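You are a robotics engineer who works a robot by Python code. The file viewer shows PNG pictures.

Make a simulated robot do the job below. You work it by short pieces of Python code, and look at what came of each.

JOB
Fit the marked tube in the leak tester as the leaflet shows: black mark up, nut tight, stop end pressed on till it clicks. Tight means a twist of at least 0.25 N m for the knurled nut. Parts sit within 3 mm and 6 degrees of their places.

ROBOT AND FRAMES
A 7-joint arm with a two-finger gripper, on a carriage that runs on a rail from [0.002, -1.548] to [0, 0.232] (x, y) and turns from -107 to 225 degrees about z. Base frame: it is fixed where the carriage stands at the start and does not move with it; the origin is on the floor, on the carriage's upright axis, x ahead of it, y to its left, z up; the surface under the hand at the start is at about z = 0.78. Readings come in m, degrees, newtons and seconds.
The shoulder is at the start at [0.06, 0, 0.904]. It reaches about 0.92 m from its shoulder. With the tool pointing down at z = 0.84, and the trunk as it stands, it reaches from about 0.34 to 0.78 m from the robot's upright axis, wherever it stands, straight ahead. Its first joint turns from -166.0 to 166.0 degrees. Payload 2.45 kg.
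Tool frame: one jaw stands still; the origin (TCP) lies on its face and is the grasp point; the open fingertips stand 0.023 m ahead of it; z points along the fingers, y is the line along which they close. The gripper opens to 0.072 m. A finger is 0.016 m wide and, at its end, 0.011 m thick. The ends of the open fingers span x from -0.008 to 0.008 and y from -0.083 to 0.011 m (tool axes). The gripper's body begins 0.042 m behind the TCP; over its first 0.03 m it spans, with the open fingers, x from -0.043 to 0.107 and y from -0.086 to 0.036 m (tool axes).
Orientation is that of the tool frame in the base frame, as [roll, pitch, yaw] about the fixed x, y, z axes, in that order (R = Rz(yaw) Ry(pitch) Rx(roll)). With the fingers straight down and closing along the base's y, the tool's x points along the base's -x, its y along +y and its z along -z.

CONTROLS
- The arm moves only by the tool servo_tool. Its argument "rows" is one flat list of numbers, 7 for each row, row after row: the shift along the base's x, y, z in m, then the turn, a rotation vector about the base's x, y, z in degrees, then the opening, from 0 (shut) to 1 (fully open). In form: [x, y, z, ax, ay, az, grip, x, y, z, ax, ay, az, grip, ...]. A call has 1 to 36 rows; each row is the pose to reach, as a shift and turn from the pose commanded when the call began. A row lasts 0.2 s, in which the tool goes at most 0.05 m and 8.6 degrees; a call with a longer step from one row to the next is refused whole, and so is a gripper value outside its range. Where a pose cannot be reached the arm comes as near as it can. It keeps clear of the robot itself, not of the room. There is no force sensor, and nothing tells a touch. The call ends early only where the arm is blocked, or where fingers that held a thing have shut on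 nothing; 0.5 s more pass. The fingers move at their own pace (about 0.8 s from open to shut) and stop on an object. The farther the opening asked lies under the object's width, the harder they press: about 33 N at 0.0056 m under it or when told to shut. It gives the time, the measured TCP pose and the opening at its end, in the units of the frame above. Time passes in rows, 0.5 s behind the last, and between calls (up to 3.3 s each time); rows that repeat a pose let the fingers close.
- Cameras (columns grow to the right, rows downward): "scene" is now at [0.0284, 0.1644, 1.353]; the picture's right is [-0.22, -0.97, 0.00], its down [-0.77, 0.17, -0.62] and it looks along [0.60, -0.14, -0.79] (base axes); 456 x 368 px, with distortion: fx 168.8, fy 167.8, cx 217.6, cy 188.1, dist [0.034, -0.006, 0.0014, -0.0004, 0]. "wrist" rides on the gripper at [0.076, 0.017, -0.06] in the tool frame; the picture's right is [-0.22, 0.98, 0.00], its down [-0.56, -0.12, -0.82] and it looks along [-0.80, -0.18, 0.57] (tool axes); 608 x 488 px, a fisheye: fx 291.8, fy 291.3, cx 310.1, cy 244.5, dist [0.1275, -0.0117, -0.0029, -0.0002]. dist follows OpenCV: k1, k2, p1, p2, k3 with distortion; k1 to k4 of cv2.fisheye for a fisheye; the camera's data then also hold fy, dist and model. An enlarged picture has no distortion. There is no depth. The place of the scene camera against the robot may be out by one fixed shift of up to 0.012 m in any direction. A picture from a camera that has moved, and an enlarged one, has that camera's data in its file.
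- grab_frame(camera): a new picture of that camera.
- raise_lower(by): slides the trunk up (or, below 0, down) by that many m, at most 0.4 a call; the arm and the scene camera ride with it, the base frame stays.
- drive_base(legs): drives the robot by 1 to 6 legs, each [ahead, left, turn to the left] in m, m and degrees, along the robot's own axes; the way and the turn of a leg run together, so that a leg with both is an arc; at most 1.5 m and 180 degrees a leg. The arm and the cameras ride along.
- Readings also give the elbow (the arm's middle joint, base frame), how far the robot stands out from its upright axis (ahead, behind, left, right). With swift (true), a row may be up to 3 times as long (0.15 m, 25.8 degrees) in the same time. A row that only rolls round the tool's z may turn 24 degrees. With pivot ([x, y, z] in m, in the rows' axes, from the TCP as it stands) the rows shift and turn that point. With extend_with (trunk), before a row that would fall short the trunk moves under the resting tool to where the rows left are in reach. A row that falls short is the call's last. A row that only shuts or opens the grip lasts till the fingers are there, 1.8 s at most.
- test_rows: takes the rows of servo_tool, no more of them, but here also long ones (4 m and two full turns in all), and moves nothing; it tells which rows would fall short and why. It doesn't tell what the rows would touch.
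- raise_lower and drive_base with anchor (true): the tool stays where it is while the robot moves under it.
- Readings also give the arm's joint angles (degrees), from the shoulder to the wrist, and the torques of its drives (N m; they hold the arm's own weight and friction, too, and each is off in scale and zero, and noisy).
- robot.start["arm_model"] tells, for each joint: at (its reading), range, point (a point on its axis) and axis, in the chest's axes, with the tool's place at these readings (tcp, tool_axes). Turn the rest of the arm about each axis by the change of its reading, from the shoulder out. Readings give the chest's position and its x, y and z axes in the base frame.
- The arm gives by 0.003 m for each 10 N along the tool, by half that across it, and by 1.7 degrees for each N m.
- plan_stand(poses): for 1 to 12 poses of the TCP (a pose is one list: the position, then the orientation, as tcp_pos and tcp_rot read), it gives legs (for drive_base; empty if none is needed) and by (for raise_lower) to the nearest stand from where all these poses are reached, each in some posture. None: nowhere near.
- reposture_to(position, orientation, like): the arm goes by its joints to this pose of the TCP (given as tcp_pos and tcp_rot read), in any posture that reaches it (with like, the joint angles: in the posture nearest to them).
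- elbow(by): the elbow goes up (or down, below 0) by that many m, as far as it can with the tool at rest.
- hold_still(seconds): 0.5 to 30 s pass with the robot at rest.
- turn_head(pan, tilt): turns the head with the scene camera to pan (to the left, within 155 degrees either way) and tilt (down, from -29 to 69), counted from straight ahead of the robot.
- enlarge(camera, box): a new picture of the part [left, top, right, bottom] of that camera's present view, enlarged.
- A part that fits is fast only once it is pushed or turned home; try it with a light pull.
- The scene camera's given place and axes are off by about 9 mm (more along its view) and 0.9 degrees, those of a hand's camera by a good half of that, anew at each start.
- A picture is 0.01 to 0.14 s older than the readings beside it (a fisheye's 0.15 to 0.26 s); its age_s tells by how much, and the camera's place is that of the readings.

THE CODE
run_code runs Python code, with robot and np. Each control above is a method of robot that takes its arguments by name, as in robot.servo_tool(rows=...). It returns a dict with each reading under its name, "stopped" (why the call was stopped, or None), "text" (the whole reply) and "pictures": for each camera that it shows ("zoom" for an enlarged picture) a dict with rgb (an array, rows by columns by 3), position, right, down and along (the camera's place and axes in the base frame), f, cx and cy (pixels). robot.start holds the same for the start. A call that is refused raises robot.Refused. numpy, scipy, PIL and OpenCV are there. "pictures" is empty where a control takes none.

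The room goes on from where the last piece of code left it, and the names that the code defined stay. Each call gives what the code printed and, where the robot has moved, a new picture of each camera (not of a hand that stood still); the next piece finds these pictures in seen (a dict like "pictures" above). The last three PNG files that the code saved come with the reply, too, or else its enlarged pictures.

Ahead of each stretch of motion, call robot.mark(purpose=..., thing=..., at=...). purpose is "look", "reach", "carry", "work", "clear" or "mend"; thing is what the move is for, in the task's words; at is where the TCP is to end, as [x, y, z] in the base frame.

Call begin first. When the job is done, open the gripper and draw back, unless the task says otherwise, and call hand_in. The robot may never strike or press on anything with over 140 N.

Request:
begin()

```text
The code runs in /workdir/runs/start0.
time: 0.0
tcp_pos: [0.3328, -0.1525, 1.1658]
tcp_rot: [-180.0, 0.0, 180.0]
grip_width: 0.0722
joint angles: [22.2, -6.9, -6.1, 97.3, -35.7, 108.9, -63.3]
joint torques: [-0.2, -7.62, 0.05, -7.66, -0.2, -0.18, 0.03]
elbow: [0.0471, 0.0006, 1.31]
trunk travel left (down, up): [-0.387, 0.203]
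robot x, y, heading: [-0.0042, 0.0014, -0.3]
stands out: [0.396, 0.228, 0.442, 1.758]
chest position: [-0.0006, -0.0, 0.9052]
chest axes: [[1.0, 0.0, 0.0], [0.0, 1.0, 0.0], [0.0, 0.0, 1.0]]
head pan, tilt: [-12.9, 51.7]
at 0 s; pictures: scene, wrist
```

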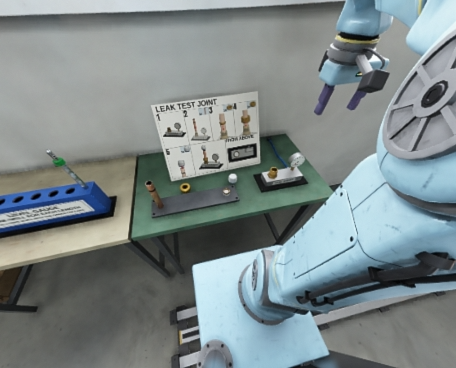

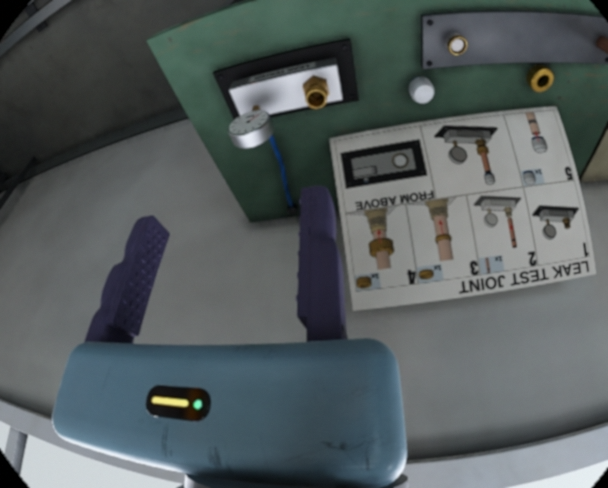

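```python
import json
from PIL import Image
print(robot.start.keys())
for k,v in robot.start.items():
    if k not in('pictures',): print(k,v)
for c,p in robot.start['pictures'].items():
    print(c,{k:v for k,v in p.items() if k!='rgb'})
r=robot.enlarge(camera='scene',box=[145,85,270,185])
z1=r['pictures']['zoom']
print({k:(v if k!='rgb' else v.shape) for k,v in z1.items()})
r=robot.enlarge(camera='scene',box=[135,155,245,235])
z2=r['pictures']['zoom']
r=robot.enlarge(camera='scene',box=[245,140,315,200])
z3=r['pictures']['zoom']
```

```text
dict_keys(['stopped', 'text', 'time', 'tcp_pos', 'tcp_rot', 'grip_width', 'joint angles', 'joint torques', 'elbow', 'trunk travel left (down, up)', 'robot x, y, heading', 'stands out', 'chest position', 'chest axes', 'head pan, tilt', 'pictures', 'arm_model'])
stopped None
text time: 0.0
tcp_pos: [0.3328, -0.1525, 1.1658]
tcp_rot: [-180.0, 0.0, 180.0]
grip_width: 0.0722
joint angles: [22.2, -6.9, -6.1, 97.3, -35.7, 108.9, -63.3]
joint torques: [-0.2, -7.62, 0.05, -7.66, -0.2, -0.18, 0.03]
elbow: [0.0471, 0.0006, 1.31]
trunk travel left (down, up): [-0.387, 0.203]
robot x, y, heading: [-0.0042, 0.0014, -0.3]
stands out: [0.396, 0.228, 0.442, 1.758]
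chest position: [-0.0006, -0.0, 0.9052]
chest axes: [[1.0, 0.0, 0.0], [0.0, 1.0, 0.0], [0.0, 0.0, 1.0]]
head pan, tilt: [-12.9, 51.7]
time 0.0
tcp_pos [0.3328, -0.1525, 1.1658]
tcp_rot [-180.0, 0.0, 180.0]
grip_width 0.0722
joint angles [22.2, -6.9, -6.1, 97.3, -35.7, 108.9, -63.3]
joint torques [-0.2, -7.62, 0.05, -7.66, -0.2, -0.18, 0.03]
elbow [0.0471, 0.0006, 1.31]
trunk travel left (down, up) [-0.387, 0.203]
robot x, y, heading [-0.0042, 0.0014, -0.3]
stands out [0.396, 0.228, 0.442, 1.758]
chest position [-0.0006, -0.0, 0.9052]
chest axes [[1.0, 0.0, 0.0], [0.0, 1.0, 0.0], [0.0, 0.0, 1.0]]
head pan, tilt [-12.9, 51.7]
arm_model {'at': [22.23, -6.91, -6.13, 97.3, -35.7, 108.87, -63.27], 'range': [[-164.0, 164.0], [-84.0, 118.0], [-147.0, 147.0], [2.0, 147.0], [-164.0, 164.0], [-164.0, 164.0], [-172.0, 172.0]], 'point': [[0.06, 0.0, -0.1684], [0.06, 0.0, 0.0], [0.0464, 0.0055, 0.1209], [0.0483, 0.0004, 0.4075], [0.1396, -0.0494, 0.445], [0.3336, -0.1539, 0.4433], [0.3336, -0.1539, 0.3733]], 'axis': [[0.0, 0.0, -1.0], [0.3783, 0.9257, 0.0], [-0.1113, 0.0455, 0.9927], [0.4743, 0.8803, 0.0128], [0.8804, -0.4742, -0.0076], [0.7735, 0.3893, -0.5001], [0.0001, 0.0, -1.0]], 'slides': [False, False, False, False, False, False, False], 'tcp': [0.3336, -0.1539, 0.2617], 'tool_axes': [[-1.0, 0.0001, -0.0001], [0.0001, 1.0, 0.0], [0.0001, 0.0, -1.0]]}
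scene {'position': array([0.0284, 0.1644, 1.353 ]), 'right': array([-0.2227, -0.9749,  0.    ]), 'down': array([-0.7654,  0.1749, -0.6193]), 'along': array([ 0.6038, -0.1379, -0.7851]), 'f': 168.8, 'cx': 217.6, 'cy': 188.1, 'fy': 167.8, 'dist': array([ 0.034 , -0.006 ,  0.0014, -0.0004,  0.    ]), 'model': 'radial', 'age_s': 0.02}
wrist {'position': array([ 0.256 , -0.1358,  1.2239]), 'right': array([0.2175, 0.976 , 0.0012]), 'down': array([ 0.5589, -0.1256,  0.8197]), 'along': array([ 0.8002, -0.1777, -0.5727]), 'f': 291.8, 'cx': 310.1, 'cy': 244.5, 'fy': 291.3, 'dist': array([ 0.1275, -0.0117, -0.0029, -0.0002]), 'model': 'fisheye', 'age_s': 0.205}
{'position': array([0.0284, 0.1644, 1.353 ]), 'right': array([-0.2227, -0.9749,  0.    ]), 'down': array([-0.7654,  0.1749, -0.6193]), 'along': array([ 0.6038, -0.1379, -0.7851]), 'f': 618.9, 'cx': 264.2, 'cy': 380.2, 'age_s': 0.02, 'rgb': (373, 456, 3)}
at 0 s; pictures: 002_zoom.png, 003_zoom.png, 004_zoom.png
```

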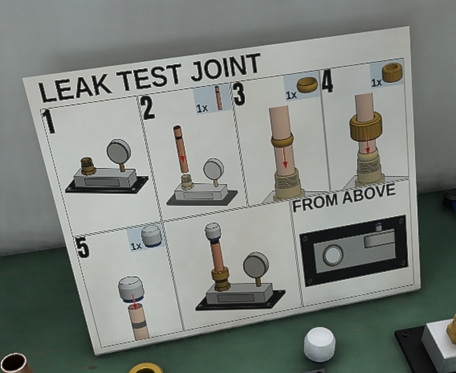

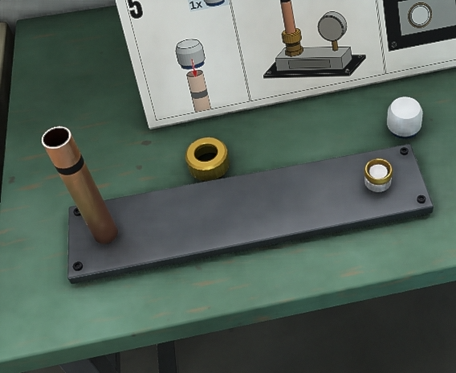

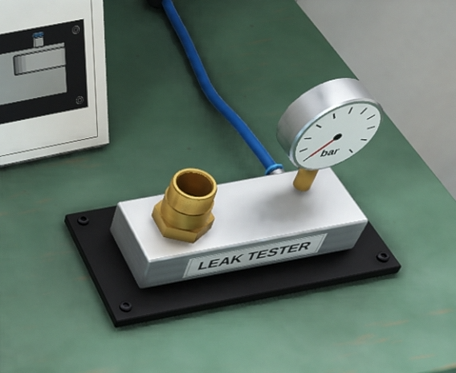

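```python
r=robot.enlarge(camera='scene',box=[200,92,262,142])
r=robot.enlarge(camera='scene',box=[160,135,230,185])
r=robot.enlarge(camera='scene',box=[150,100,215,150])
```

```text
at 0 s; pictures: 005_zoom.png, 006_zoom.png, 007_zoom.png
```

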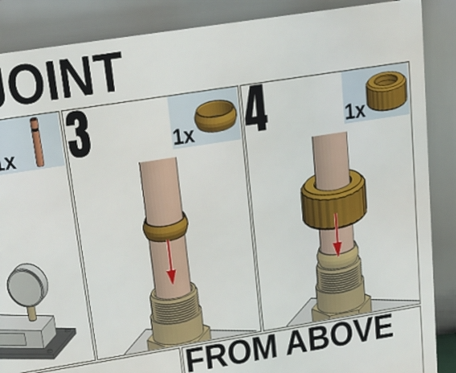

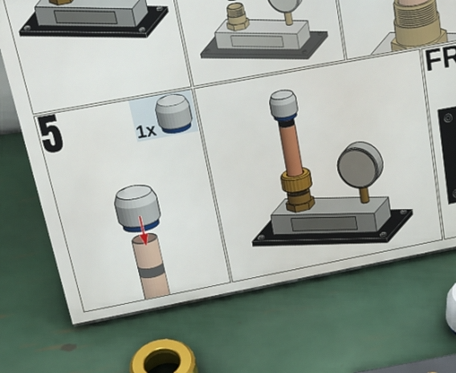

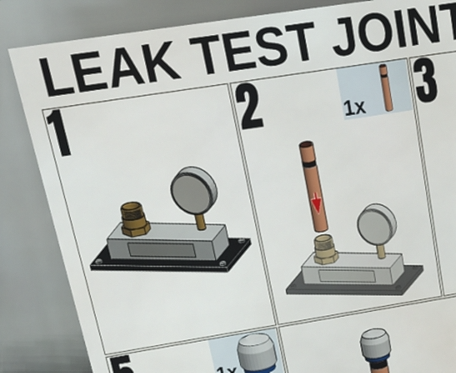

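```python
S={}
S['tube']=robot.enlarge(camera='scene',box=[132,174,180,214])['pictures']['zoom']
S['nut']=robot.enlarge(camera='scene',box=[170,175,202,201])['pictures']['zoom']
S['olive']=robot.enlarge(camera='scene',box=[210,168,250,200])['pictures']['zoom']
for k,p in S.items(): print(k,{a:(v if a!='rgb' else v.shape) for a,v in p.items()})
```

```text
tube {'position': array([0.0284, 0.1644, 1.353 ]), 'right': array([-0.2227, -0.9749,  0.    ]), 'down': array([-0.7654,  0.1749, -0.6193]), 'along': array([ 0.6038, -0.1379, -0.7851]), 'f': 1564.8, 'cx': 794.9, 'cy': 131.6, 'age_s': 0.02, 'rgb': (373, 456, 3)}
nut {'position': array([0.0284, 0.1644, 1.353 ]), 'right': array([-0.2227, -0.9749,  0.    ]), 'down': array([-0.7654,  0.1749, -0.6193]), 'along': array([ 0.6038, -0.1379, -0.7851]), 'f': 2405.5, 'cx': 677.3, 'cy': 187.3, 'age_s': 0.02, 'rgb': (373, 456, 3)}
olive {'position': array([0.0284, 0.1644, 1.353 ]), 'right': array([-0.2227, -0.9749,  0.    ]), 'down': array([-0.7654,  0.1749, -0.6193]), 'along': array([ 0.6038, -0.1379, -0.7851]), 'f': 1923.2, 'cx': 86.8, 'cy': 233.4, 'age_s': 0.02, 'rgb': (373, 456, 3)}
at 0 s; pictures: 008_zoom.png, 009_zoom.png, 010_zoom.png
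```

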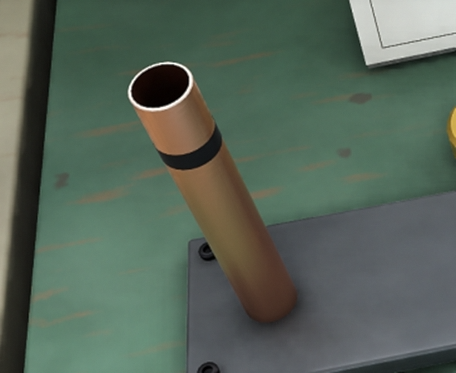

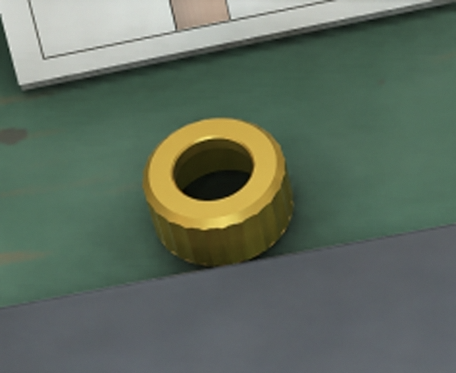

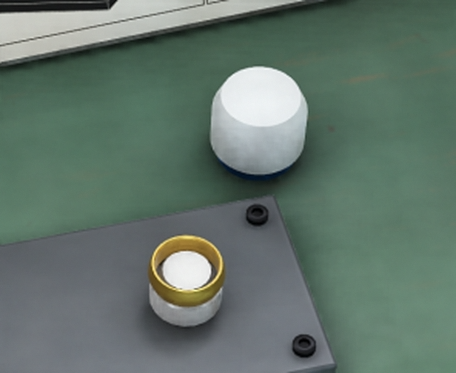

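```python
W={}
W['tester']=robot.enlarge(camera='wrist',box=[215,35,365,155])['pictures']['zoom']
W['olive']=robot.enlarge(camera='wrist',box=[390,15,500,110])['pictures']['zoom']
W['nut']=robot.enlarge(camera='wrist',box=[500,10,607,105])['pictures']['zoom']
for k,p in W.items(): print(k,{a:(v if a!='rgb' else v.shape) for a,v in p.items()})
```

```text
tester {'position': array([ 0.256 , -0.1358,  1.2239]), 'right': array([0.2175, 0.976 , 0.0012]), 'down': array([ 0.5589, -0.1256,  0.8197]), 'along': array([ 0.8002, -0.1777, -0.5727]), 'f': 1027.8, 'cx': 387.9, 'cy': 893.0, 'age_s': 0.205, 'rgb': (608, 608, 3)}
olive {'position': array([ 0.256 , -0.1358,  1.2239]), 'right': array([0.2175, 0.976 , 0.0012]), 'down': array([ 0.5589, -0.1256,  0.8197]), 'along': array([ 0.8002, -0.1777, -0.5727]), 'f': 1083.5, 'cx': -316.3, 'cy': 1129.6, 'age_s': 0.205, 'rgb': (608, 608, 3)}
nut {'position': array([ 0.256 , -0.1358,  1.2239]), 'right': array([0.2175, 0.976 , 0.0012]), 'down': array([ 0.5589, -0.1256,  0.8197]), 'along': array([ 0.8002, -0.1777, -0.5727]), 'f': 383.5, 'cx': -214.5, 'cy': 822.1, 'age_s': 0.205, 'rgb': (608, 608, 3)}
at 0 s; pictures: 011_zoom.png, 012_zoom.png, 013_zoom.png
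```

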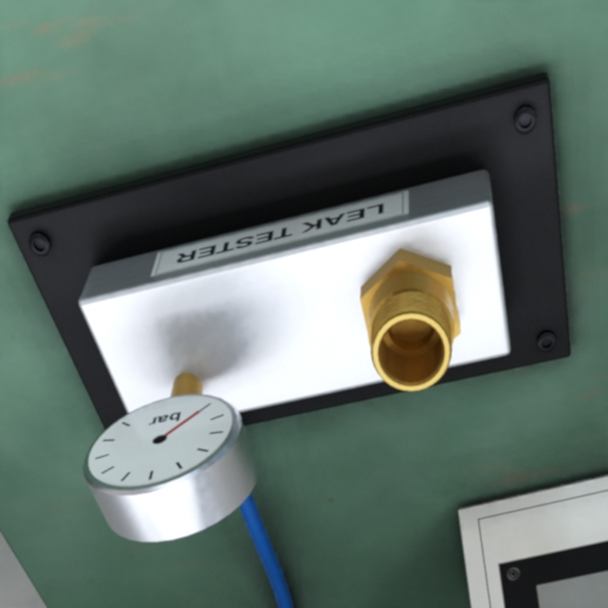

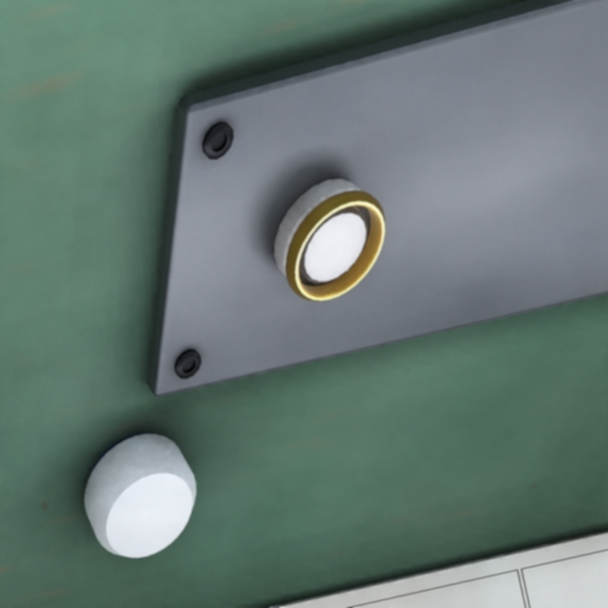

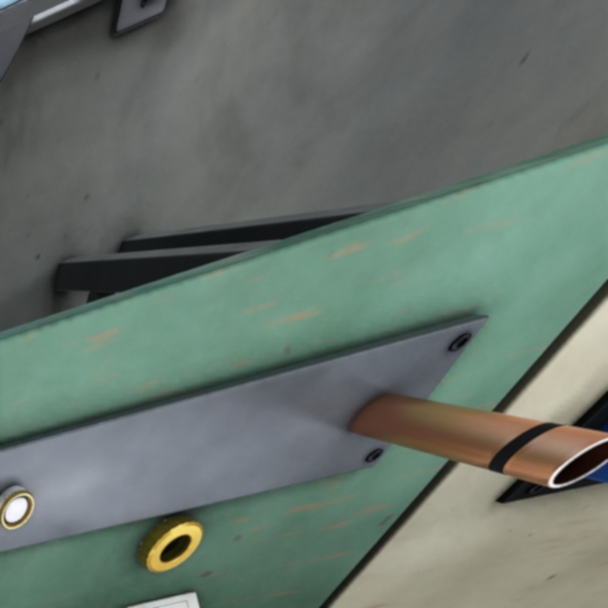

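```python
import cv2
from scipy.spatial.transform import Rotation as Rot
from scipy.optimize import least_squares
np.set_printoptions(precision=4,suppress=True,linewidth=150)
def Rcam(p): return np.array([p['right'],p['down'],p['along']]).T
def ray(p,u,v):
    if p.get('model')=='fisheye':
        K=np.array([[p['f'],0,p['cx']],[0,p['fy'],p['cy']],[0,0,1]])
        x,y=cv2.fisheye.undistortPoints(np.array([[[u,v]]],float),K,np.array(p['dist']))[0,0]
    elif p.get('model')=='radial':
        K=np.array([[p['f'],0,p['cx']],[0,p['fy'],p['cy']],[0,0,1]])
        x,y=cv2.undistortPoints(np.array([[[u,v]]],float),K,np.array(p['dist']))[0,0]
    else:
        x,y=(u-p['cx'])/p['f'],(v-p['cy'])/p['f']
    d=Rcam(p)@np.array([x,y,1]); return np.array(p['position']),d/np.linalg.norm(d)
def tri(*obs):
    A=np.zeros((3,3));b=np.zeros(3);L=[]
    for p,u,v in obs:
        o,d=ray(p,u,v);M=np.eye(3)-np.outer(d,d);A+=M;b+=M@o;L.append((o,M))
    X=np.linalg.solve(A,b)
    return X,[round(float(np.linalg.norm(M@(X-o))),4) for o,M in L]
def onz(p,u,v,z):
    o,d=ray(p,u,v);return o+d*(z-o[2])/d[2]
print('olive',tri((S['olive'],186.5,263.5),(W['olive'],341,250.5)))
print('cap',tri((S['olive'],260.5,96),(W['olive'],149,515)))
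print('screw1',tri((S['olive'],257,213),(W['olive'],188,364)))
print('screw2',tri((S['olive'],304,345),(W['olive'],218,141)))
print('socket',tri((z3,194.5,185),(W['tester'],412,352)))
print('nut',tri((S['nut'],214,169),(W['nut'],175,547)))
print('tube',tri((S['tube'],160.5,86),(W['nut'],586,463)))
print('screw3',tri((S['tube'],208,250),(W['nut'],375,457)))
print('screw4',tri((z2,78,266),(W['nut'],461,342)))
print('ts1',tri((z3,84,219),(W['tester'],547,341)))
print('ts2',tri((z3,126,306),(W['tester'],526,119)))
print('ts3',tri((z3,383,257),(W['tester'],40,243)))
print('gauge',tri((z3,338,137),(W['tester'],160,439)))
```

```text
olive (array([0.418 , 0.0374, 0.814 ]), [0.0035, 0.0035])
cap (array([ 0.4883, -0.01  ,  0.8136]), [0.004, 0.004])
screw1 (array([0.4476, 0.0018, 0.7965]), [0.0036, 0.0036])
screw2 (array([0.3879, 0.0018, 0.7954]), [0.0031, 0.0031])
socket (array([ 0.4429, -0.1662,  0.863 ]), [0.0033, 0.0033])
nut (array([0.4866, 0.1976, 0.7997]), [0.0035, 0.0035])
tube (array([0.4196, 0.3022, 0.93  ]), [0.0029, 0.0029])
screw3 (array([0.4499, 0.3258, 0.7931]), [0.0018, 0.0018])
screw4 (array([0.3886, 0.325 , 0.7926]), [0.0021, 0.0021])
ts1 (array([ 0.4831, -0.1172,  0.7994]), [0.0033, 0.0033])
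ts2 (array([ 0.4048, -0.1173,  0.7974]), [0.0025, 0.0025])
ts3 (array([ 0.3979, -0.2974,  0.8111]), [0.0009, 0.0009])
gauge (array([ 0.438 , -0.2547,  0.8921]), [0.003, 0.003])
at 0 s; pictures: none, as the robot has not moved
```

```python
S['grip']=robot.enlarge(camera='scene',box=[300,10,410,125])['pictures']['zoom']
S['fing']=robot.enlarge(camera='scene',box=[305,70,375,122])['pictures']['zoom']
S['sock']=robot.enlarge(camera='scene',box=[260,162,286,184])['pictures']['zoom']
for k in ['grip','fing','sock']: print(k,{a:(v if a!='rgb' else v.shape) for a,v in S[k].items()})
```

```text
grip {'position': array([0.0284, 0.1644, 1.353 ]), 'right': array([-0.2227, -0.9749,  0.    ]), 'down': array([-0.7654,  0.1749, -0.6193]), 'along': array([ 0.6038, -0.1379, -0.7851]), 'f': 559.6, 'cx': -213.6, 'cy': 577.2, 'age_s': 0.02, 'rgb': (373, 456, 3)}
fing {'position': array([0.0284, 0.1644, 1.353 ]), 'right': array([-0.2227, -0.9749,  0.    ]), 'down': array([-0.7654,  0.1749, -0.6193]), 'along': array([ 0.6038, -0.1379, -0.7851]), 'f': 1136.9, 'cx': -578.0, 'cy': 798.0, 'age_s': 0.02, 'rgb': (373, 456, 3)}
sock {'position': array([0.0284, 0.1644, 1.353 ]), 'right': array([-0.2227, -0.9749,  0.    ]), 'down': array([-0.7654,  0.1749, -0.6193]), 'along': array([ 0.6038, -0.1379, -0.7851]), 'f': 2670.9, 'cx': -644.9, 'cy': 426.4, 'age_s': 0.02, 'rgb': (373, 456, 3)}
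at 0 s; pictures: 014_zoom.png, 015_zoom.png, 016_zoom.png
```

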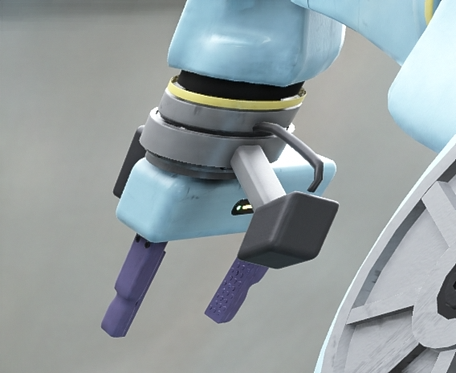

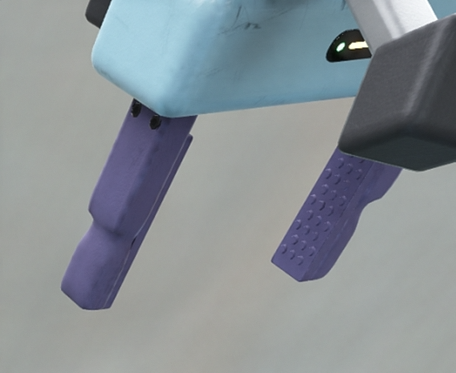

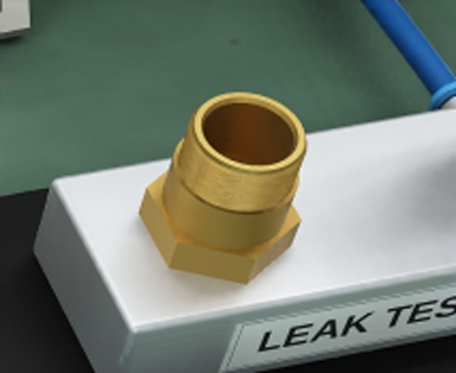

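```python
def proj(p,X):
    X=np.atleast_2d(X); c=(X-np.array(p['position']))@Rcam(p)
    x=c[:,0]/c[:,2];y=c[:,1]/c[:,2]
    if p.get('model')=='fisheye':
        rr=np.hypot(c[:,0],c[:,1]);th=np.arctan2(rr,c[:,2]);k=p['dist']
        td=th*(1+k[0]*th**2+k[1]*th**4+k[2]*th**6+k[3]*th**8)
        return np.c_[p['cx']+p['f']*td*c[:,0]/rr,p['cy']+p['fy']*td*c[:,1]/rr]
    if p.get('model')=='radial':
        k1,k2,p1,p2,k3=p['dist'];r2=x*x+y*y;g=1+k1*r2+k2*r2**2+k3*r2**3
        return np.c_[p['cx']+p['f']*(x*g+2*p1*x*y+p2*(r2+2*x*x)),p['cy']+p['fy']*(y*g+p1*(r2+2*y*y)+2*p2*x*y)]
    return np.c_[p['cx']+p['f']*x,p['cy']+p['f']*y]
def Rrpy(r): return Rot.from_euler('xyz',r,degrees=True).as_matrix()
def show(p,name,polys=(),pts=(),s=2,crop=None):
    im=cv2.resize(np.ascontiguousarray(p['rgb']),None,fx=s,fy=s,interpolation=cv2.INTER_CUBIC)
    for P in polys:
        uv=(proj(p,P)+.5)*s-.5
        cv2.polylines(im,[np.round(uv*16).astype(np.int32)],False,(255,0,0),1,cv2.LINE_AA,4)
    for X in pts:
        uv=(proj(p,X)[0]+.5)*s-.5
        cv2.drawMarker(im,tuple(int(round(a)) for a in uv),(0,255,0),cv2.MARKER_CROSS,8,1)
    if crop is not None: im=im[int(crop[1]*s):int(crop[3]*s),int(crop[0]*s):int(crop[2]*s)]
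    Image.fromarray(im).save(name+'.png')
st0=robot.start
T0=(np.array(st0['tcp_pos']),Rrpy(st0['tcp_rot']))
def tw(T,P): return np.atleast_2d(P)@T[1].T+T[0]
def fingers(T,w):
    L=[]
    for y0,y1 in((0,.011),(-w,-w-.011)):
        L.append(tw(T,[[.008,y0,.023],[-.008,y0,.023],[-.008,y1,.023],[.008,y1,.023],[.008,y0,.023]]))
        for x in(.008,-.008): L.append(tw(T,[[x,y0,.023],[x,y0,-.042]]))
    return L
W['ff']=robot.enlarge(camera='wrist',box=[240,175,400,345])['pictures']['zoom']
W['mf']=robot.enlarge(camera='wrist',box=[80,205,190,345])['pictures']['zoom']
show(W['ff'],'a',fingers(T0,.072),s=1.5);show(W['mf'],'b',fingers(T0,.072),s=1.5);show(S['fing'],'c',fingers(T0,.072))
for k in ['ff','mf']: print(k,{a:(v if a!='rgb' else v.shape) for a,v in W[k].items()})
```

```text
ff {'position': array([ 0.256 , -0.1358,  1.2239]), 'right': array([0.2175, 0.976 , 0.0012]), 'down': array([ 0.5589, -0.1256,  0.8197]), 'along': array([ 0.8002, -0.1777, -0.5727]), 'f': 1000.7, 'cx': 267.1, 'cy': 246.1, 'age_s': 0.205, 'rgb': (608, 608, 3)}
mf {'position': array([ 0.256 , -0.1358,  1.2239]), 'right': array([0.2175, 0.976 , 0.0012]), 'down': array([ 0.5589, -0.1256,  0.8197]), 'along': array([ 0.8002, -0.1777, -0.5727]), 'f': 1065.7, 'cx': 1034.2, 'cy': 167.9, 'age_s': 0.205, 'rgb': (608, 608, 3)}
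at 0 s; pictures: a.png, b.png, c.png
```

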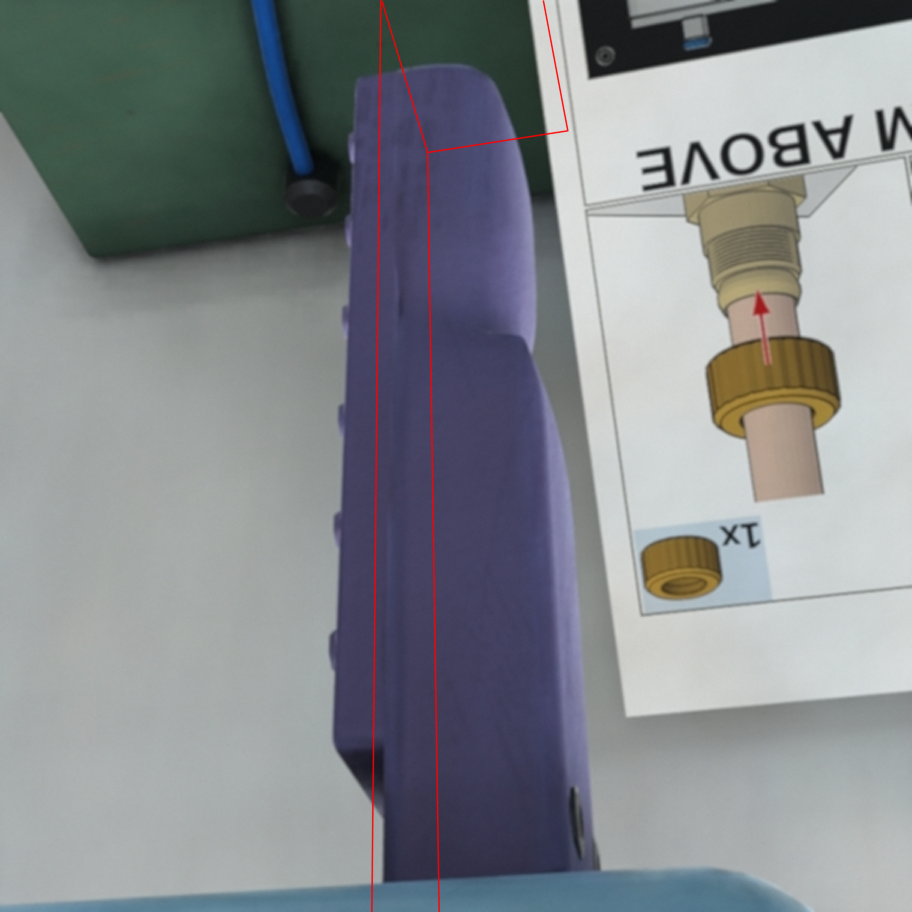

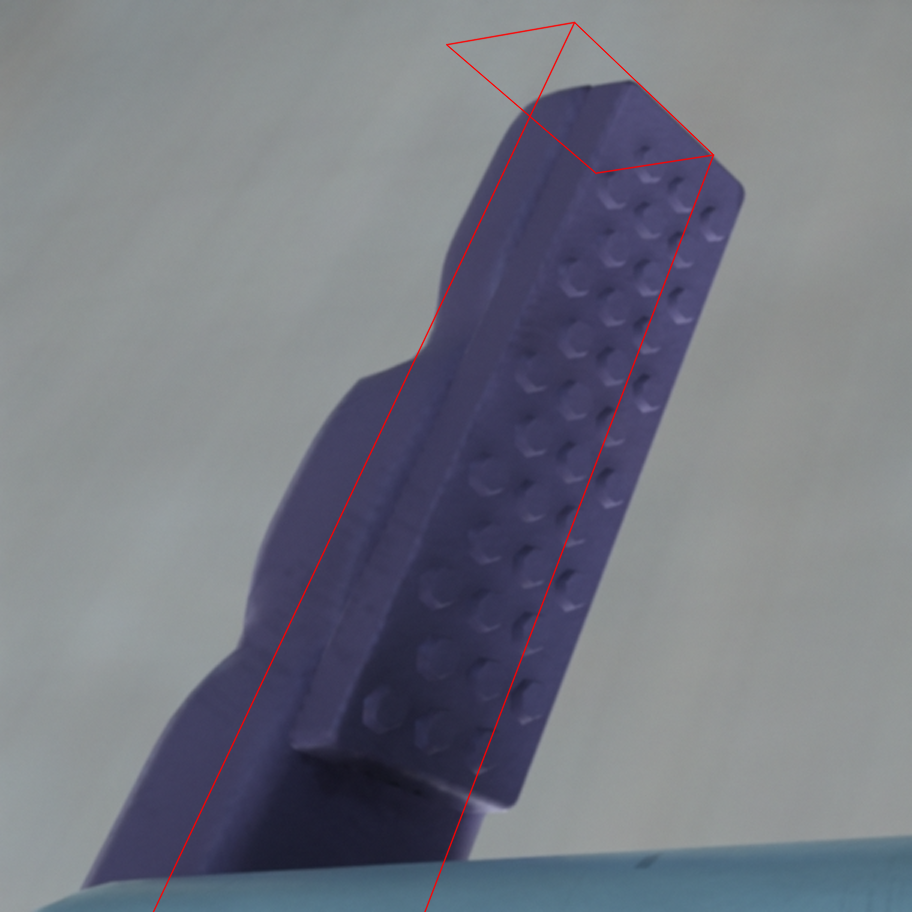

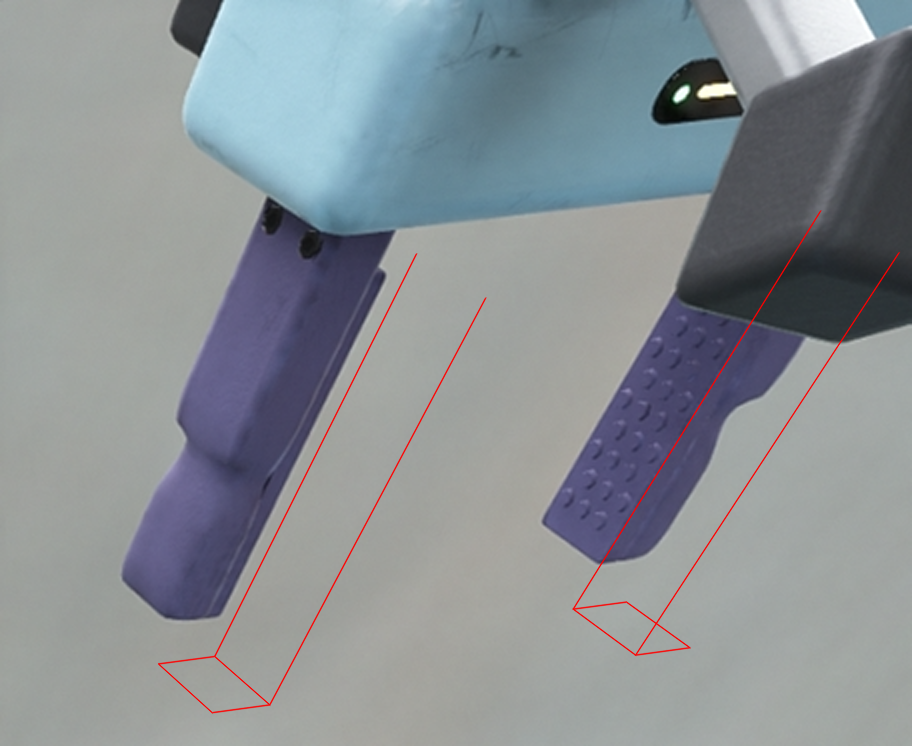

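```python
def zoom_at(cam,X,half,base=None):
    p=base if base is not None else robot.grab_frame(camera=cam)['pictures'][cam]
    u,v=proj(p,X)[0]
    H,Wd=p['rgb'].shape[:2]
    hx=half*(456/373 if cam=='scene' else 1)
    box=[max(0,u-hx),max(0,v-half),min(Wd-1,u+hx),min(H-1,v+half)]
    return robot.enlarge(camera=cam,box=[int(round(b)) for b in box])['pictures']['zoom']
P0={'s1':[0.4476,0.0018,0.7965],'s2':[0.3879,0.0018,0.7954],'s3':[0.4499,0.3258,0.7931],'s4':[0.3886,0.325,0.7926],
't1':[0.4831,-0.1172,0.7994],'t2':[0.4048,-0.1173,0.7974],'t3':[0.3979,-0.2974,0.8111],
'olive':[0.418,0.0374,0.814],'cap':[0.4883,-0.01,0.8136],'sock':[0.4429,-0.1662,0.863],'nut':[0.4866,0.1976,0.7997],'tube':[0.4196,0.3022,0.93],'gauge':[0.438,-0.2547,0.8921]}
OBS=[]  # (cam, pic, name, u, v, sigma_px)
def add(cam,p,**kw):
    for k,v in kw.items(): OBS.append((cam,p,k,v[0],v[1],v[2] if len(v)>2 else 1.0))
add('scene',S['olive'],olive=(186.5,263.5),cap=(260.5,96),s1=(257,212.5),s2=(304,344))
add('scene',S['sock'],sock=(248,131,1.5))
add('scene',z3,t1=(84,219),t2=(126,306),t3=(383,257),gauge=(338,137))
add('scene',S['nut'],nut=(214,169))
add('scene',S['tube'],tube=(160.5,86),s3=(208,250,1.5))
add('scene',z2,s4=(78,266))
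add('wrist',W['olive'],olive=(341,250.5),cap=(149,515),s1=(188.5,365),s2=(218.5,142))
add('wrist',W['tester'],sock=(412,352),t1=(547,342),t2=(526,120),t3=(40,244),gauge=(160,439))
add('wrist',W['nut'],nut=(175,547),tube=(586,463,3),s3=(375,457),s4=(461,342))
def un(u,v,s): return ((u+.5)/s-.5,(v+.5)/s-.5)
# finger features: cam,pic,T,width,(finger,end,side),u,v
FOBS=[('wrist',W['ff'],T0,.072,(0,0,1),*un(357,78,1.5)),('wrist',W['ff'],T0,.072,(0,1,1),*un(333,745,1.5)),
('wrist',W['mf'],T0,.072,(1,0,1),*un(634,80,1.5)),('wrist',W['mf'],T0,.072,(1,0,-1),*un(747,190,1.5)),
('wrist',W['mf'],T0,.072,(1,1,1),*un(331,745,1.5)),('wrist',W['mf'],T0,.072,(1,1,-1),*un(513,810,1.5)),
('scene',S['fing'],T0,.072,(0,0,1),*un(221,616,2)),('scene',S['fing'],T0,.072,(0,1,1),*un(386,272,2)),
('scene',S['fing'],T0,.072,(1,0,1),*un(600,564,2)),('scene',S['fing'],T0,.072,(1,0,-1),*un(541,522,2))]
CAL={'scene':np.zeros(6),'wrist':np.zeros(6)}
def corr(p,cam,d=None):
    d=CAL[cam] if d is None else d
    q=dict(p);R=Rcam(p);q['position']=np.array(p['position'])+R@d[:3];R2=R@Rot.from_rotvec(d[3:]).as_matrix()
    q['right'],q['down'],q['along']=R2.T;return q
def bundle(verbose=True):
    names=sorted({o[2] for o in OBS})
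    keys=sorted({(o[0],)+tuple(np.round(o[1]['position'],4)) for o in OBS+FOBS})
    def key(o): return keys.index((o[0],)+tuple(np.round(o[1]['position'],4)))
    kO=[key(o) for o in OBS];kF=[key(o) for o in FOBS]
    n=len(names)
    x0=np.r_[CAL['scene'],CAL['wrist'],.007,.023,.009,-.03,0.0,np.array([P0[k] for k in names]).ravel(),np.zeros(6*len(keys))]
    def f(x,det=False):
        C={'scene':x[:6],'wrist':x[6:12]};h1,z1_,h2,z2_,ins=x[12:17];P=dict(zip(names,x[17:17+3*n].reshape(-1,3)));N=x[17+3*n:].reshape(-1,6)
        r=[];D=[]
        for (cam,p,k,u,v,s),i in zip(OBS,kO):
            e=proj(corr(p,cam,C[cam]+N[i]),P[k])[0]-[u,v];r+=list(e/s);D.append((cam,i,k,e.round(1)))
        for (cam,p,T,w,(fi,en,si),u,v),i in zip(FOBS,kF):
            X=tw(T,[si*(h2 if en else h1),-w-ins if fi else ins,z2_ if en else z1_])
            e=proj(corr(p,cam,C[cam]+N[i]),X)[0]-[u,v];r+=list(e/2.5);D.append((cam,i,(fi,en,si),e.round(1)))
        r+=list(C['scene'][:3]/.009)+list(C['scene'][3:]/.012)+list(C['wrist'][:3]/.004)+list(C['wrist'][3:]/.007)
        r+=[(h1-.0075)/.001,(z1_-.023)/.0005,(ins-.0002)/.0004]
        r+=list((N[:,:3]/.0003).ravel())+list((N[:,3:]/.001).ravel())
        r+=[(P[a][2]-P['s1'][2])/.0002 for a in('s2','s3','s4')]+[(P[a][2]-P['t1'][2])/.0002 for a in('t2','t3')]
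        return (D,P,N) if det else np.array(r)
    s=least_squares(f,x0,x_scale=.001,loss='soft_l1',f_scale=2)
    D,P,N=f(s.x,True);CAL['scene']=s.x[:6];CAL['wrist']=s.x[6:12]
    sd=np.sqrt(np.diag(np.linalg.inv(s.jac.T@s.jac)))
    print('cost',s.cost,'scene',s.x[:3],np.degrees(s.x[3:6]),'wrist',s.x[6:9],np.degrees(s.x[9:12]),'finger',s.x[12:17])
    for i,k in enumerate(names): print(k,P[k],sd[17+3*i:20+3*i]);P0[k]=P[k]
    if verbose:
        for d in D: print(d)
    print(N)
bundle()
```

```text
cost 11.865715993183269 scene [0.0154 0.0075 0.0038] [-0.3692 -0.6199  0.3562] wrist [ 0.0031 -0.0024 -0.0101] [ 0.3216 -0.3886 -0.3349] finger [ 0.0073  0.023   0.0075 -0.0306  0.0001]
cap [ 0.4718 -0.0109  0.8166] [0.0036 0.0027 0.006 ]
gauge [ 0.4328 -0.2601  0.8782] [0.0032 0.0022 0.0055]
nut [0.4689 0.1917 0.8066] [0.004  0.0058 0.0062]
olive [0.4019 0.0356 0.8189] [0.0028 0.0032 0.0058]
s1 [0.4319 0.001  0.8   ] [0.0032 0.0028 0.0062]
s2 [0.3729 0.001  0.8   ] [0.0025 0.0027 0.0062]
s3 [0.433  0.3165 0.8   ] [0.004  0.0078 0.0062]
s4 [0.3731 0.316  0.8   ] [0.0034 0.0077 0.0062]
sock [ 0.4313 -0.1661  0.8597] [0.0029 0.0012 0.0053]
t1 [ 0.4712 -0.1172  0.7954] [0.0037 0.0016 0.0065]
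t2 [ 0.3923 -0.1169  0.7954] [0.0026 0.0014 0.0065]
t3 [ 0.3917 -0.304   0.7954] [0.0026 0.0026 0.0065]
tube [0.4027 0.2912 0.9358] [0.0034 0.0071 0.0041]
('scene', 0, 'olive', array([0.1, 0.1]))
('scene', 0, 'cap', array([0.4, 0.6]))
('scene', 0, 's1', array([-0. ,  0.4]))
('scene', 0, 's2', array([ 0. , -0.1]))
('scene', 0, 'sock', array([0.4, 0.4]))
('scene', 0, 't1', array([-1.,  0.]))
('scene', 0, 't2', array([-0.7, -0.7]))
('scene', 0, 't3', array([ 0.3, -1. ]))
('scene', 0, 'gauge', array([-0.4, -0.3]))
('scene', 0, 'nut', array([0.1, 0.3]))
('scene', 0, 'tube', array([-0. , -0.1]))
('scene', 0, 's3', array([-0.2, -1.3]))
('scene', 0, 's4', array([-0.3, -0.5]))
('wrist', 1, 'olive', array([0.1, 0.1]))
('wrist', 1, 'cap', array([0.4, 0.6]))
('wrist', 1, 's1', array([-0. ,  0.3]))
('wrist', 1, 's2', array([ 0., -0.]))
('wrist', 1, 'sock', array([0.2, 0.3]))
('wrist', 1, 't1', array([-0.5, -0.1]))
('wrist', 1, 't2', array([-0.4, -0.3]))
('wrist', 1, 't3', array([ 0.2, -0.4]))
('wrist', 1, 'gauge', array([-0.2, -0.2]))
('wrist', 1, 'nut', array([0.5, 0.9]))
('wrist', 1, 'tube', array([-0.3, -0.8]))
('wrist', 1, 's3', array([-0.2, -0.9]))
('wrist', 1, 's4', array([-0.2, -0.4]))
('wrist', 1, (0, 0, 1), array([ 0.1, -1.2]))
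('wrist', 1, (0, 1, 1), array([0.2, 1. ]))
('wrist', 1, (1, 0, 1), array([-0.9,  0.5]))
('wrist', 1, (1, 0, -1), array([-0.8, -0.4]))
('wrist', 1, (1, 1, 1), array([ 1.2, -1.9]))
('wrist', 1, (1, 1, -1), array([0.2, 1.5]))
('scene', 0, (0, 0, 1), array([-0.3,  0.3]))
('scene', 0, (0, 1, 1), array([1.2, 0.8]))
('scene', 0, (1, 0, 1), array([-0.3, -0.6]))
('scene', 0, (1, 0, -1), array([ 0.6, -0.3]))
[[ 0.      0.      0.     -0.     -0.0001  0.    ]
 [ 0.     -0.     -0.      0.0001 -0.0001 -0.0001]]
at 0 s; pictures: none, as the robot has not moved
```

```python
def tl(T,X): return (np.atleast_2d(X)-T[0])@T[1]
cs=lambda p:corr(p,'scene'); cw=lambda p:corr(p,'wrist')
zp=T0[0][2]+.042
for uv in[(185,140),(330,237),(710,193)]:
    print('palm',tl(T0,onz(cs(S['fing']),*un(*uv,2),zp)))
for uv in[(80,344),(385,339),(230,345)]:
    print('palm w',tl(T0,onz(cw(st0['pictures']['wrist']),*uv,zp)))
for dz in(0,.005,.01,.02):
    print('dark',dz,tl(T0,onz(cs(S['fing']),*un(172,40,2),zp+dz)))
for dz in(0,.01,.02):
    print('cambox',dz,[tl(T0,onz(cs(S['grip']),*uv,zp+dz))[0] for uv in[(238,258),(277,268),(319,256)]])
zt=.786
print('leaflet bottom',onz(cs(z1),95,354,zt),onz(cs(z1),421,289,zt))
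print('leaflet top',tri((cs(z1),23,78),(cw(st0['pictures']['wrist']),596,273)),tri((cs(z1),410,27),(cw(st0['pictures']['wrist']),353,310)))
print('table edge',onz(cs(z2),0,360,zt),onz(cs(z2),455,263,zt))
def circ(c,r,n=60,ax=None):
    t=np.linspace(0,2*np.pi,n+1);P=np.c_[np.cos(t),np.sin(t),0*t]*r
    if ax is not None:
        ax=np.array(ax,float);ax/=np.linalg.norm(ax);v=np.cross([0,0,1],ax);s=np.linalg.norm(v)
        if s>1e-9:P=Rot.from_rotvec(v/s*np.arctan2(s,ax[2])).apply(P)
    return P+np.array(c)
dz=lambda d:np.array([0,0,d])
t=P0['tube'];show(cs(S['tube']),'a',[circ(t,.011),circ(t+dz(-.138),.011),circ(t+dz(-.025),.011)])
t=P0['sock'];show(cs(S['sock']),'b',[circ(t,.0115),circ(t+dz(-.001),.015),circ(t+dz(-.018),.015),circ(t+dz(-.033),.016)])
t=P0['olive'];c=P0['cap'];show(cs(S['olive']),'c',[circ(t,.0115),circ(t+dz(-.005),.013),circ(t+dz(-.021),.0125),circ(c,.014),circ(c+dz(-.006),.017),circ(c+dz(-.025),.017)])
```

```text
palm [[-0.0174  0.0236 -0.042 ]]
palm [[ 0.0182  0.0237 -0.042 ]]
palm [[ 0.0186 -0.0373 -0.042 ]]
palm w [[ 0.0168 -0.0749 -0.042 ]]
palm w [[ 0.0174  0.0242 -0.042 ]]
palm w [[ 0.0194 -0.0139 -0.042 ]]
dark 0 [[-0.0539  0.0026 -0.042 ]]
dark 0.005 [[-0.0406  0.0135 -0.047 ]]
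dark 0.01 [[-0.0273  0.0244 -0.052 ]]
dark 0.02 [[-0.0008  0.0462 -0.062 ]]
cambox 0 [array([ 0.0474, -0.009 , -0.042 ]), array([ 0.0629, -0.0204, -0.042 ]), array([ 0.0561, -0.0528, -0.042 ])]
cambox 0.01 [array([ 0.0666,  0.0136, -0.052 ]), array([ 0.0809,  0.0031, -0.052 ]), array([ 0.0747, -0.027 , -0.052 ])]
cambox 0.02 [array([ 0.0858,  0.0363, -0.062 ]), array([ 0.099 ,  0.0266, -0.062 ]), array([ 0.0932, -0.0011, -0.062 ])]
leaflet bottom [0.5326 0.2479 0.786 ] [ 0.5464 -0.1688  0.786 ]
leaflet top (array([0.6734, 0.2515, 1.0475]), [0.0006, 0.0006]) (array([ 0.6899, -0.161 ,  1.0465]), [0.0001, 0.0001])
table edge [0.3059 0.3828 0.786 ] [ 0.3072 -0.012   0.786 ]
at 0 s; pictures: a.png, b.png, c.png
```

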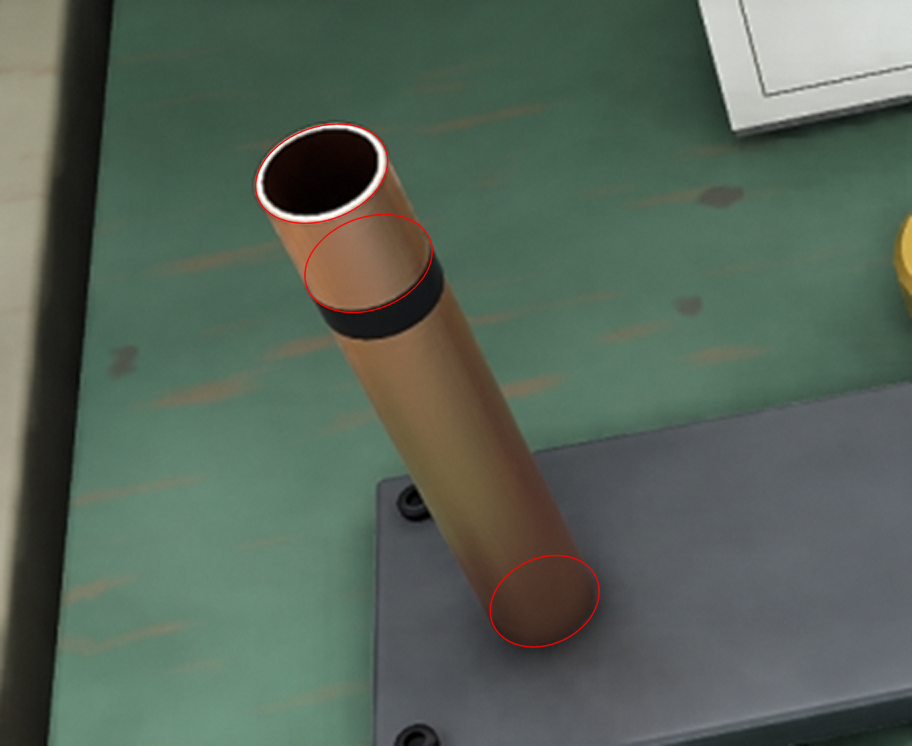

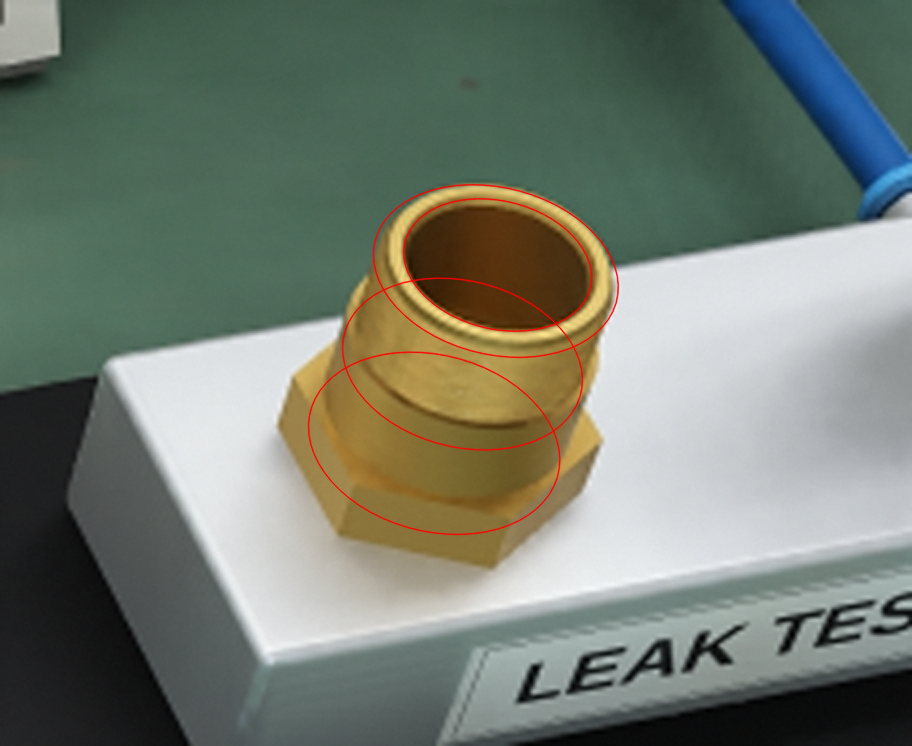

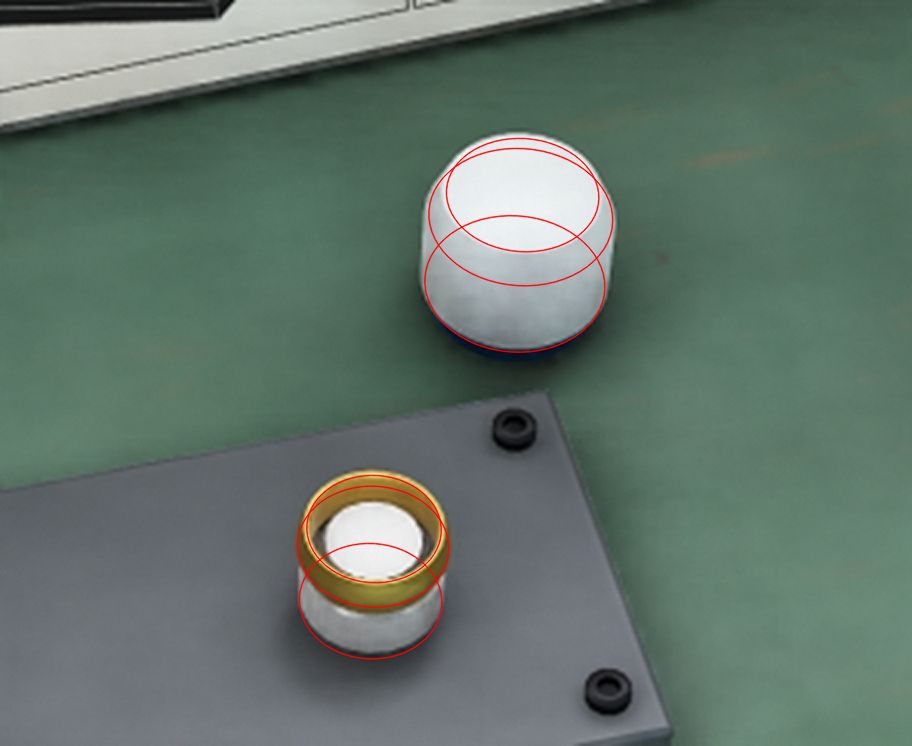

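```python
from scipy.spatial.transform import Slerp
RD=np.diag([-1.,1,-1])
CMD={'p':np.array(st0['tcp_pos']),'R':RD.copy(),'g':1.0}
LOG=[]
def send(poses,test=False,**kw):
    rows=[]
    for p,R,g in poses:
        rows+=list(np.array(p)-CMD['p'])+list(Rot.from_matrix(R@CMD['R'].T).as_rotvec(degrees=True))+[float(np.clip(g,0,1))]
    rows=[float(a) for a in rows]
    if test: return robot.test_rows(rows=rows)
    r=robot.servo_tool(rows=rows,**kw)
    CMD['p'],CMD['R'],CMD['g']=np.array(poses[-1][0],float),poses[-1][1].copy(),poses[-1][2]
    LOG.append((dict(CMD),r))
    T=TT(r)
    print('t',r['time'],'stopped',r['stopped'],'tcp',r['tcp_pos'],'err mm',((T[0]-CMD['p'])*1000).round(1),'rot err',Rot.from_matrix(T[1]@CMD['R'].T).as_rotvec(degrees=True).round(2),'w',r['grip_width'])
    print('   q',r['joint angles'],'tau',r['joint torques'],'chest',r['chest position'])
    if r['stopped']: print(r['text'])
    return r
def TT(r): return (np.array(r['tcp_pos']),Rrpy(r['tcp_rot']))
def path(way,R=None,g=None,v=.04,w=7.,blend=.03,gspan=(0,1),rspan=(0,1),start=None,nmin=2):
    """smooth rows through way-points with rounded corners and eased ends"""
    p0,R0,g0=start if start is not None else (CMD['p'],CMD['R'],CMD['g'])
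    R=R0 if R is None else R; g=g0 if g is None else g
    W_=[np.array(p0,float)]+[np.array(a,float) for a in way];pts=[W_[0]]
    for i in range(1,len(W_)-1):
        a,b,c=W_[i-1:i+2];la,lc=np.linalg.norm(a-b),np.linalg.norm(c-b)
        bl=blend[i-1] if np.ndim(blend) else blend
        A=b+(a-b)/la*min(bl,la*(1 if i==1 else .5));C=b+(c-b)/lc*min(bl,lc*(1 if i==len(W_)-2 else .5))
        pts+=[(1-t)**2*A+2*t*(1-t)*b+t*t*C for t in np.linspace(0,1,15)]
    pts=np.array(pts+[W_[-1]]);s=np.r_[0,np.cumsum(np.linalg.norm(np.diff(pts,axis=0),axis=1))];L=max(s[-1],1e-9)
    rv=Rot.from_matrix(R@R0.T).as_rotvec();ang=np.degrees(np.linalg.norm(rv))/(rspan[1]-rspan[0])
    need=max(L/v,ang/w);n=nmin
    while True:
        k=np.arange(n);wt=np.minimum(1,np.minimum(k+1,n-k)/3.)
        if wt.sum()>=need:break
        n+=1
    out=[]
    for u in np.cumsum(wt)/wt.sum():
        p=np.array([np.interp(u*L,s,pts[:,j]) for j in range(3)])
        fr=lambda sp:float(np.clip((u-sp[0])/(sp[1]-sp[0]),0,1))
        out.append((p,Rot.from_rotvec(rv*fr(rspan)).as_matrix()@R0,g0+(g-g0)*fr(gspan)))
    return out
G=lambda w:w/.072
t=P0['tube']
pre=np.array([t[0],t[1]+.011+.008,0.99])
ps=path([pre+[0,0,.025],pre],g=G(.042),blend=.06,v=.045)
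print(len(ps),send(ps,test=True)['text'])
robot.mark(purpose='reach',thing='marked tube',at=[float(t[0]),float(t[1]+.011),0.914])
r=send(ps)
```

```text
14 every row is in reach
t 3.2 stopped None tcp [0.4039, 0.3094, 0.9902] err mm [ 1.2 -0.8  0.2] rot err [ 0.   0.2 -0.1] w 0.0429
   q [-16.3, 19.5, 33.3, 99.2, -33.0, 76.6, 31.5] tau [0.23, -17.13, 1.66, -6.8, -0.03, -0.05, 0.01] chest [-0.0006, -0.0, 0.9052]
at 3 s; pictures: scene, wrist
```

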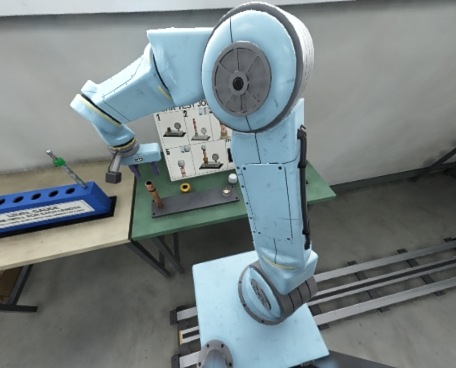

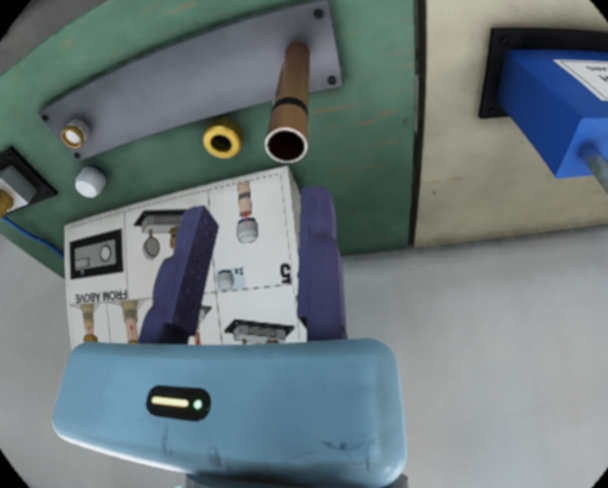

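```python
T1=TT(r);w1=seen['wrist']
print(tl(T0,st0['pictures']['wrist']['position']),tl(T1,w1['position']))
print(T0[1].T@Rcam(st0['pictures']['wrist']));print(T1[1].T@Rcam(w1))
print(r['pictures'].keys())
W1={}
W1['tube']=robot.enlarge(camera='wrist',box=[195,5,350,170])['pictures']['zoom']
W1['olive']=robot.enlarge(camera='wrist',box=[38,105,115,200])['pictures']['zoom']
S1=robot.enlarge(camera='scene',box=[122,150,180,198])['pictures']['zoom']
show(cw(W1['tube']),'a',[],[P0[k] for k in('tube','nut','s3','s4')],s=1.5)
show(cw(W1['olive']),'b',[],[P0[k] for k in('olive','cap','s1','s2')],s=1.5)
show(cs(S1),'c',fingers(T1,.0425))
```

```text
[[ 0.0768  0.0167 -0.0581]] [[ 0.0764  0.0175 -0.0585]]
[[-0.2175 -0.5589 -0.8002]
 [ 0.976  -0.1256 -0.1777]
 [-0.0012 -0.8197  0.5727]]
[[-0.2184 -0.5597 -0.7995]
 [ 0.9759 -0.1256 -0.1787]
 [-0.0005 -0.8192  0.5735]]
dict_keys([])
at 3 s; pictures: a.png, b.png, c.png
```

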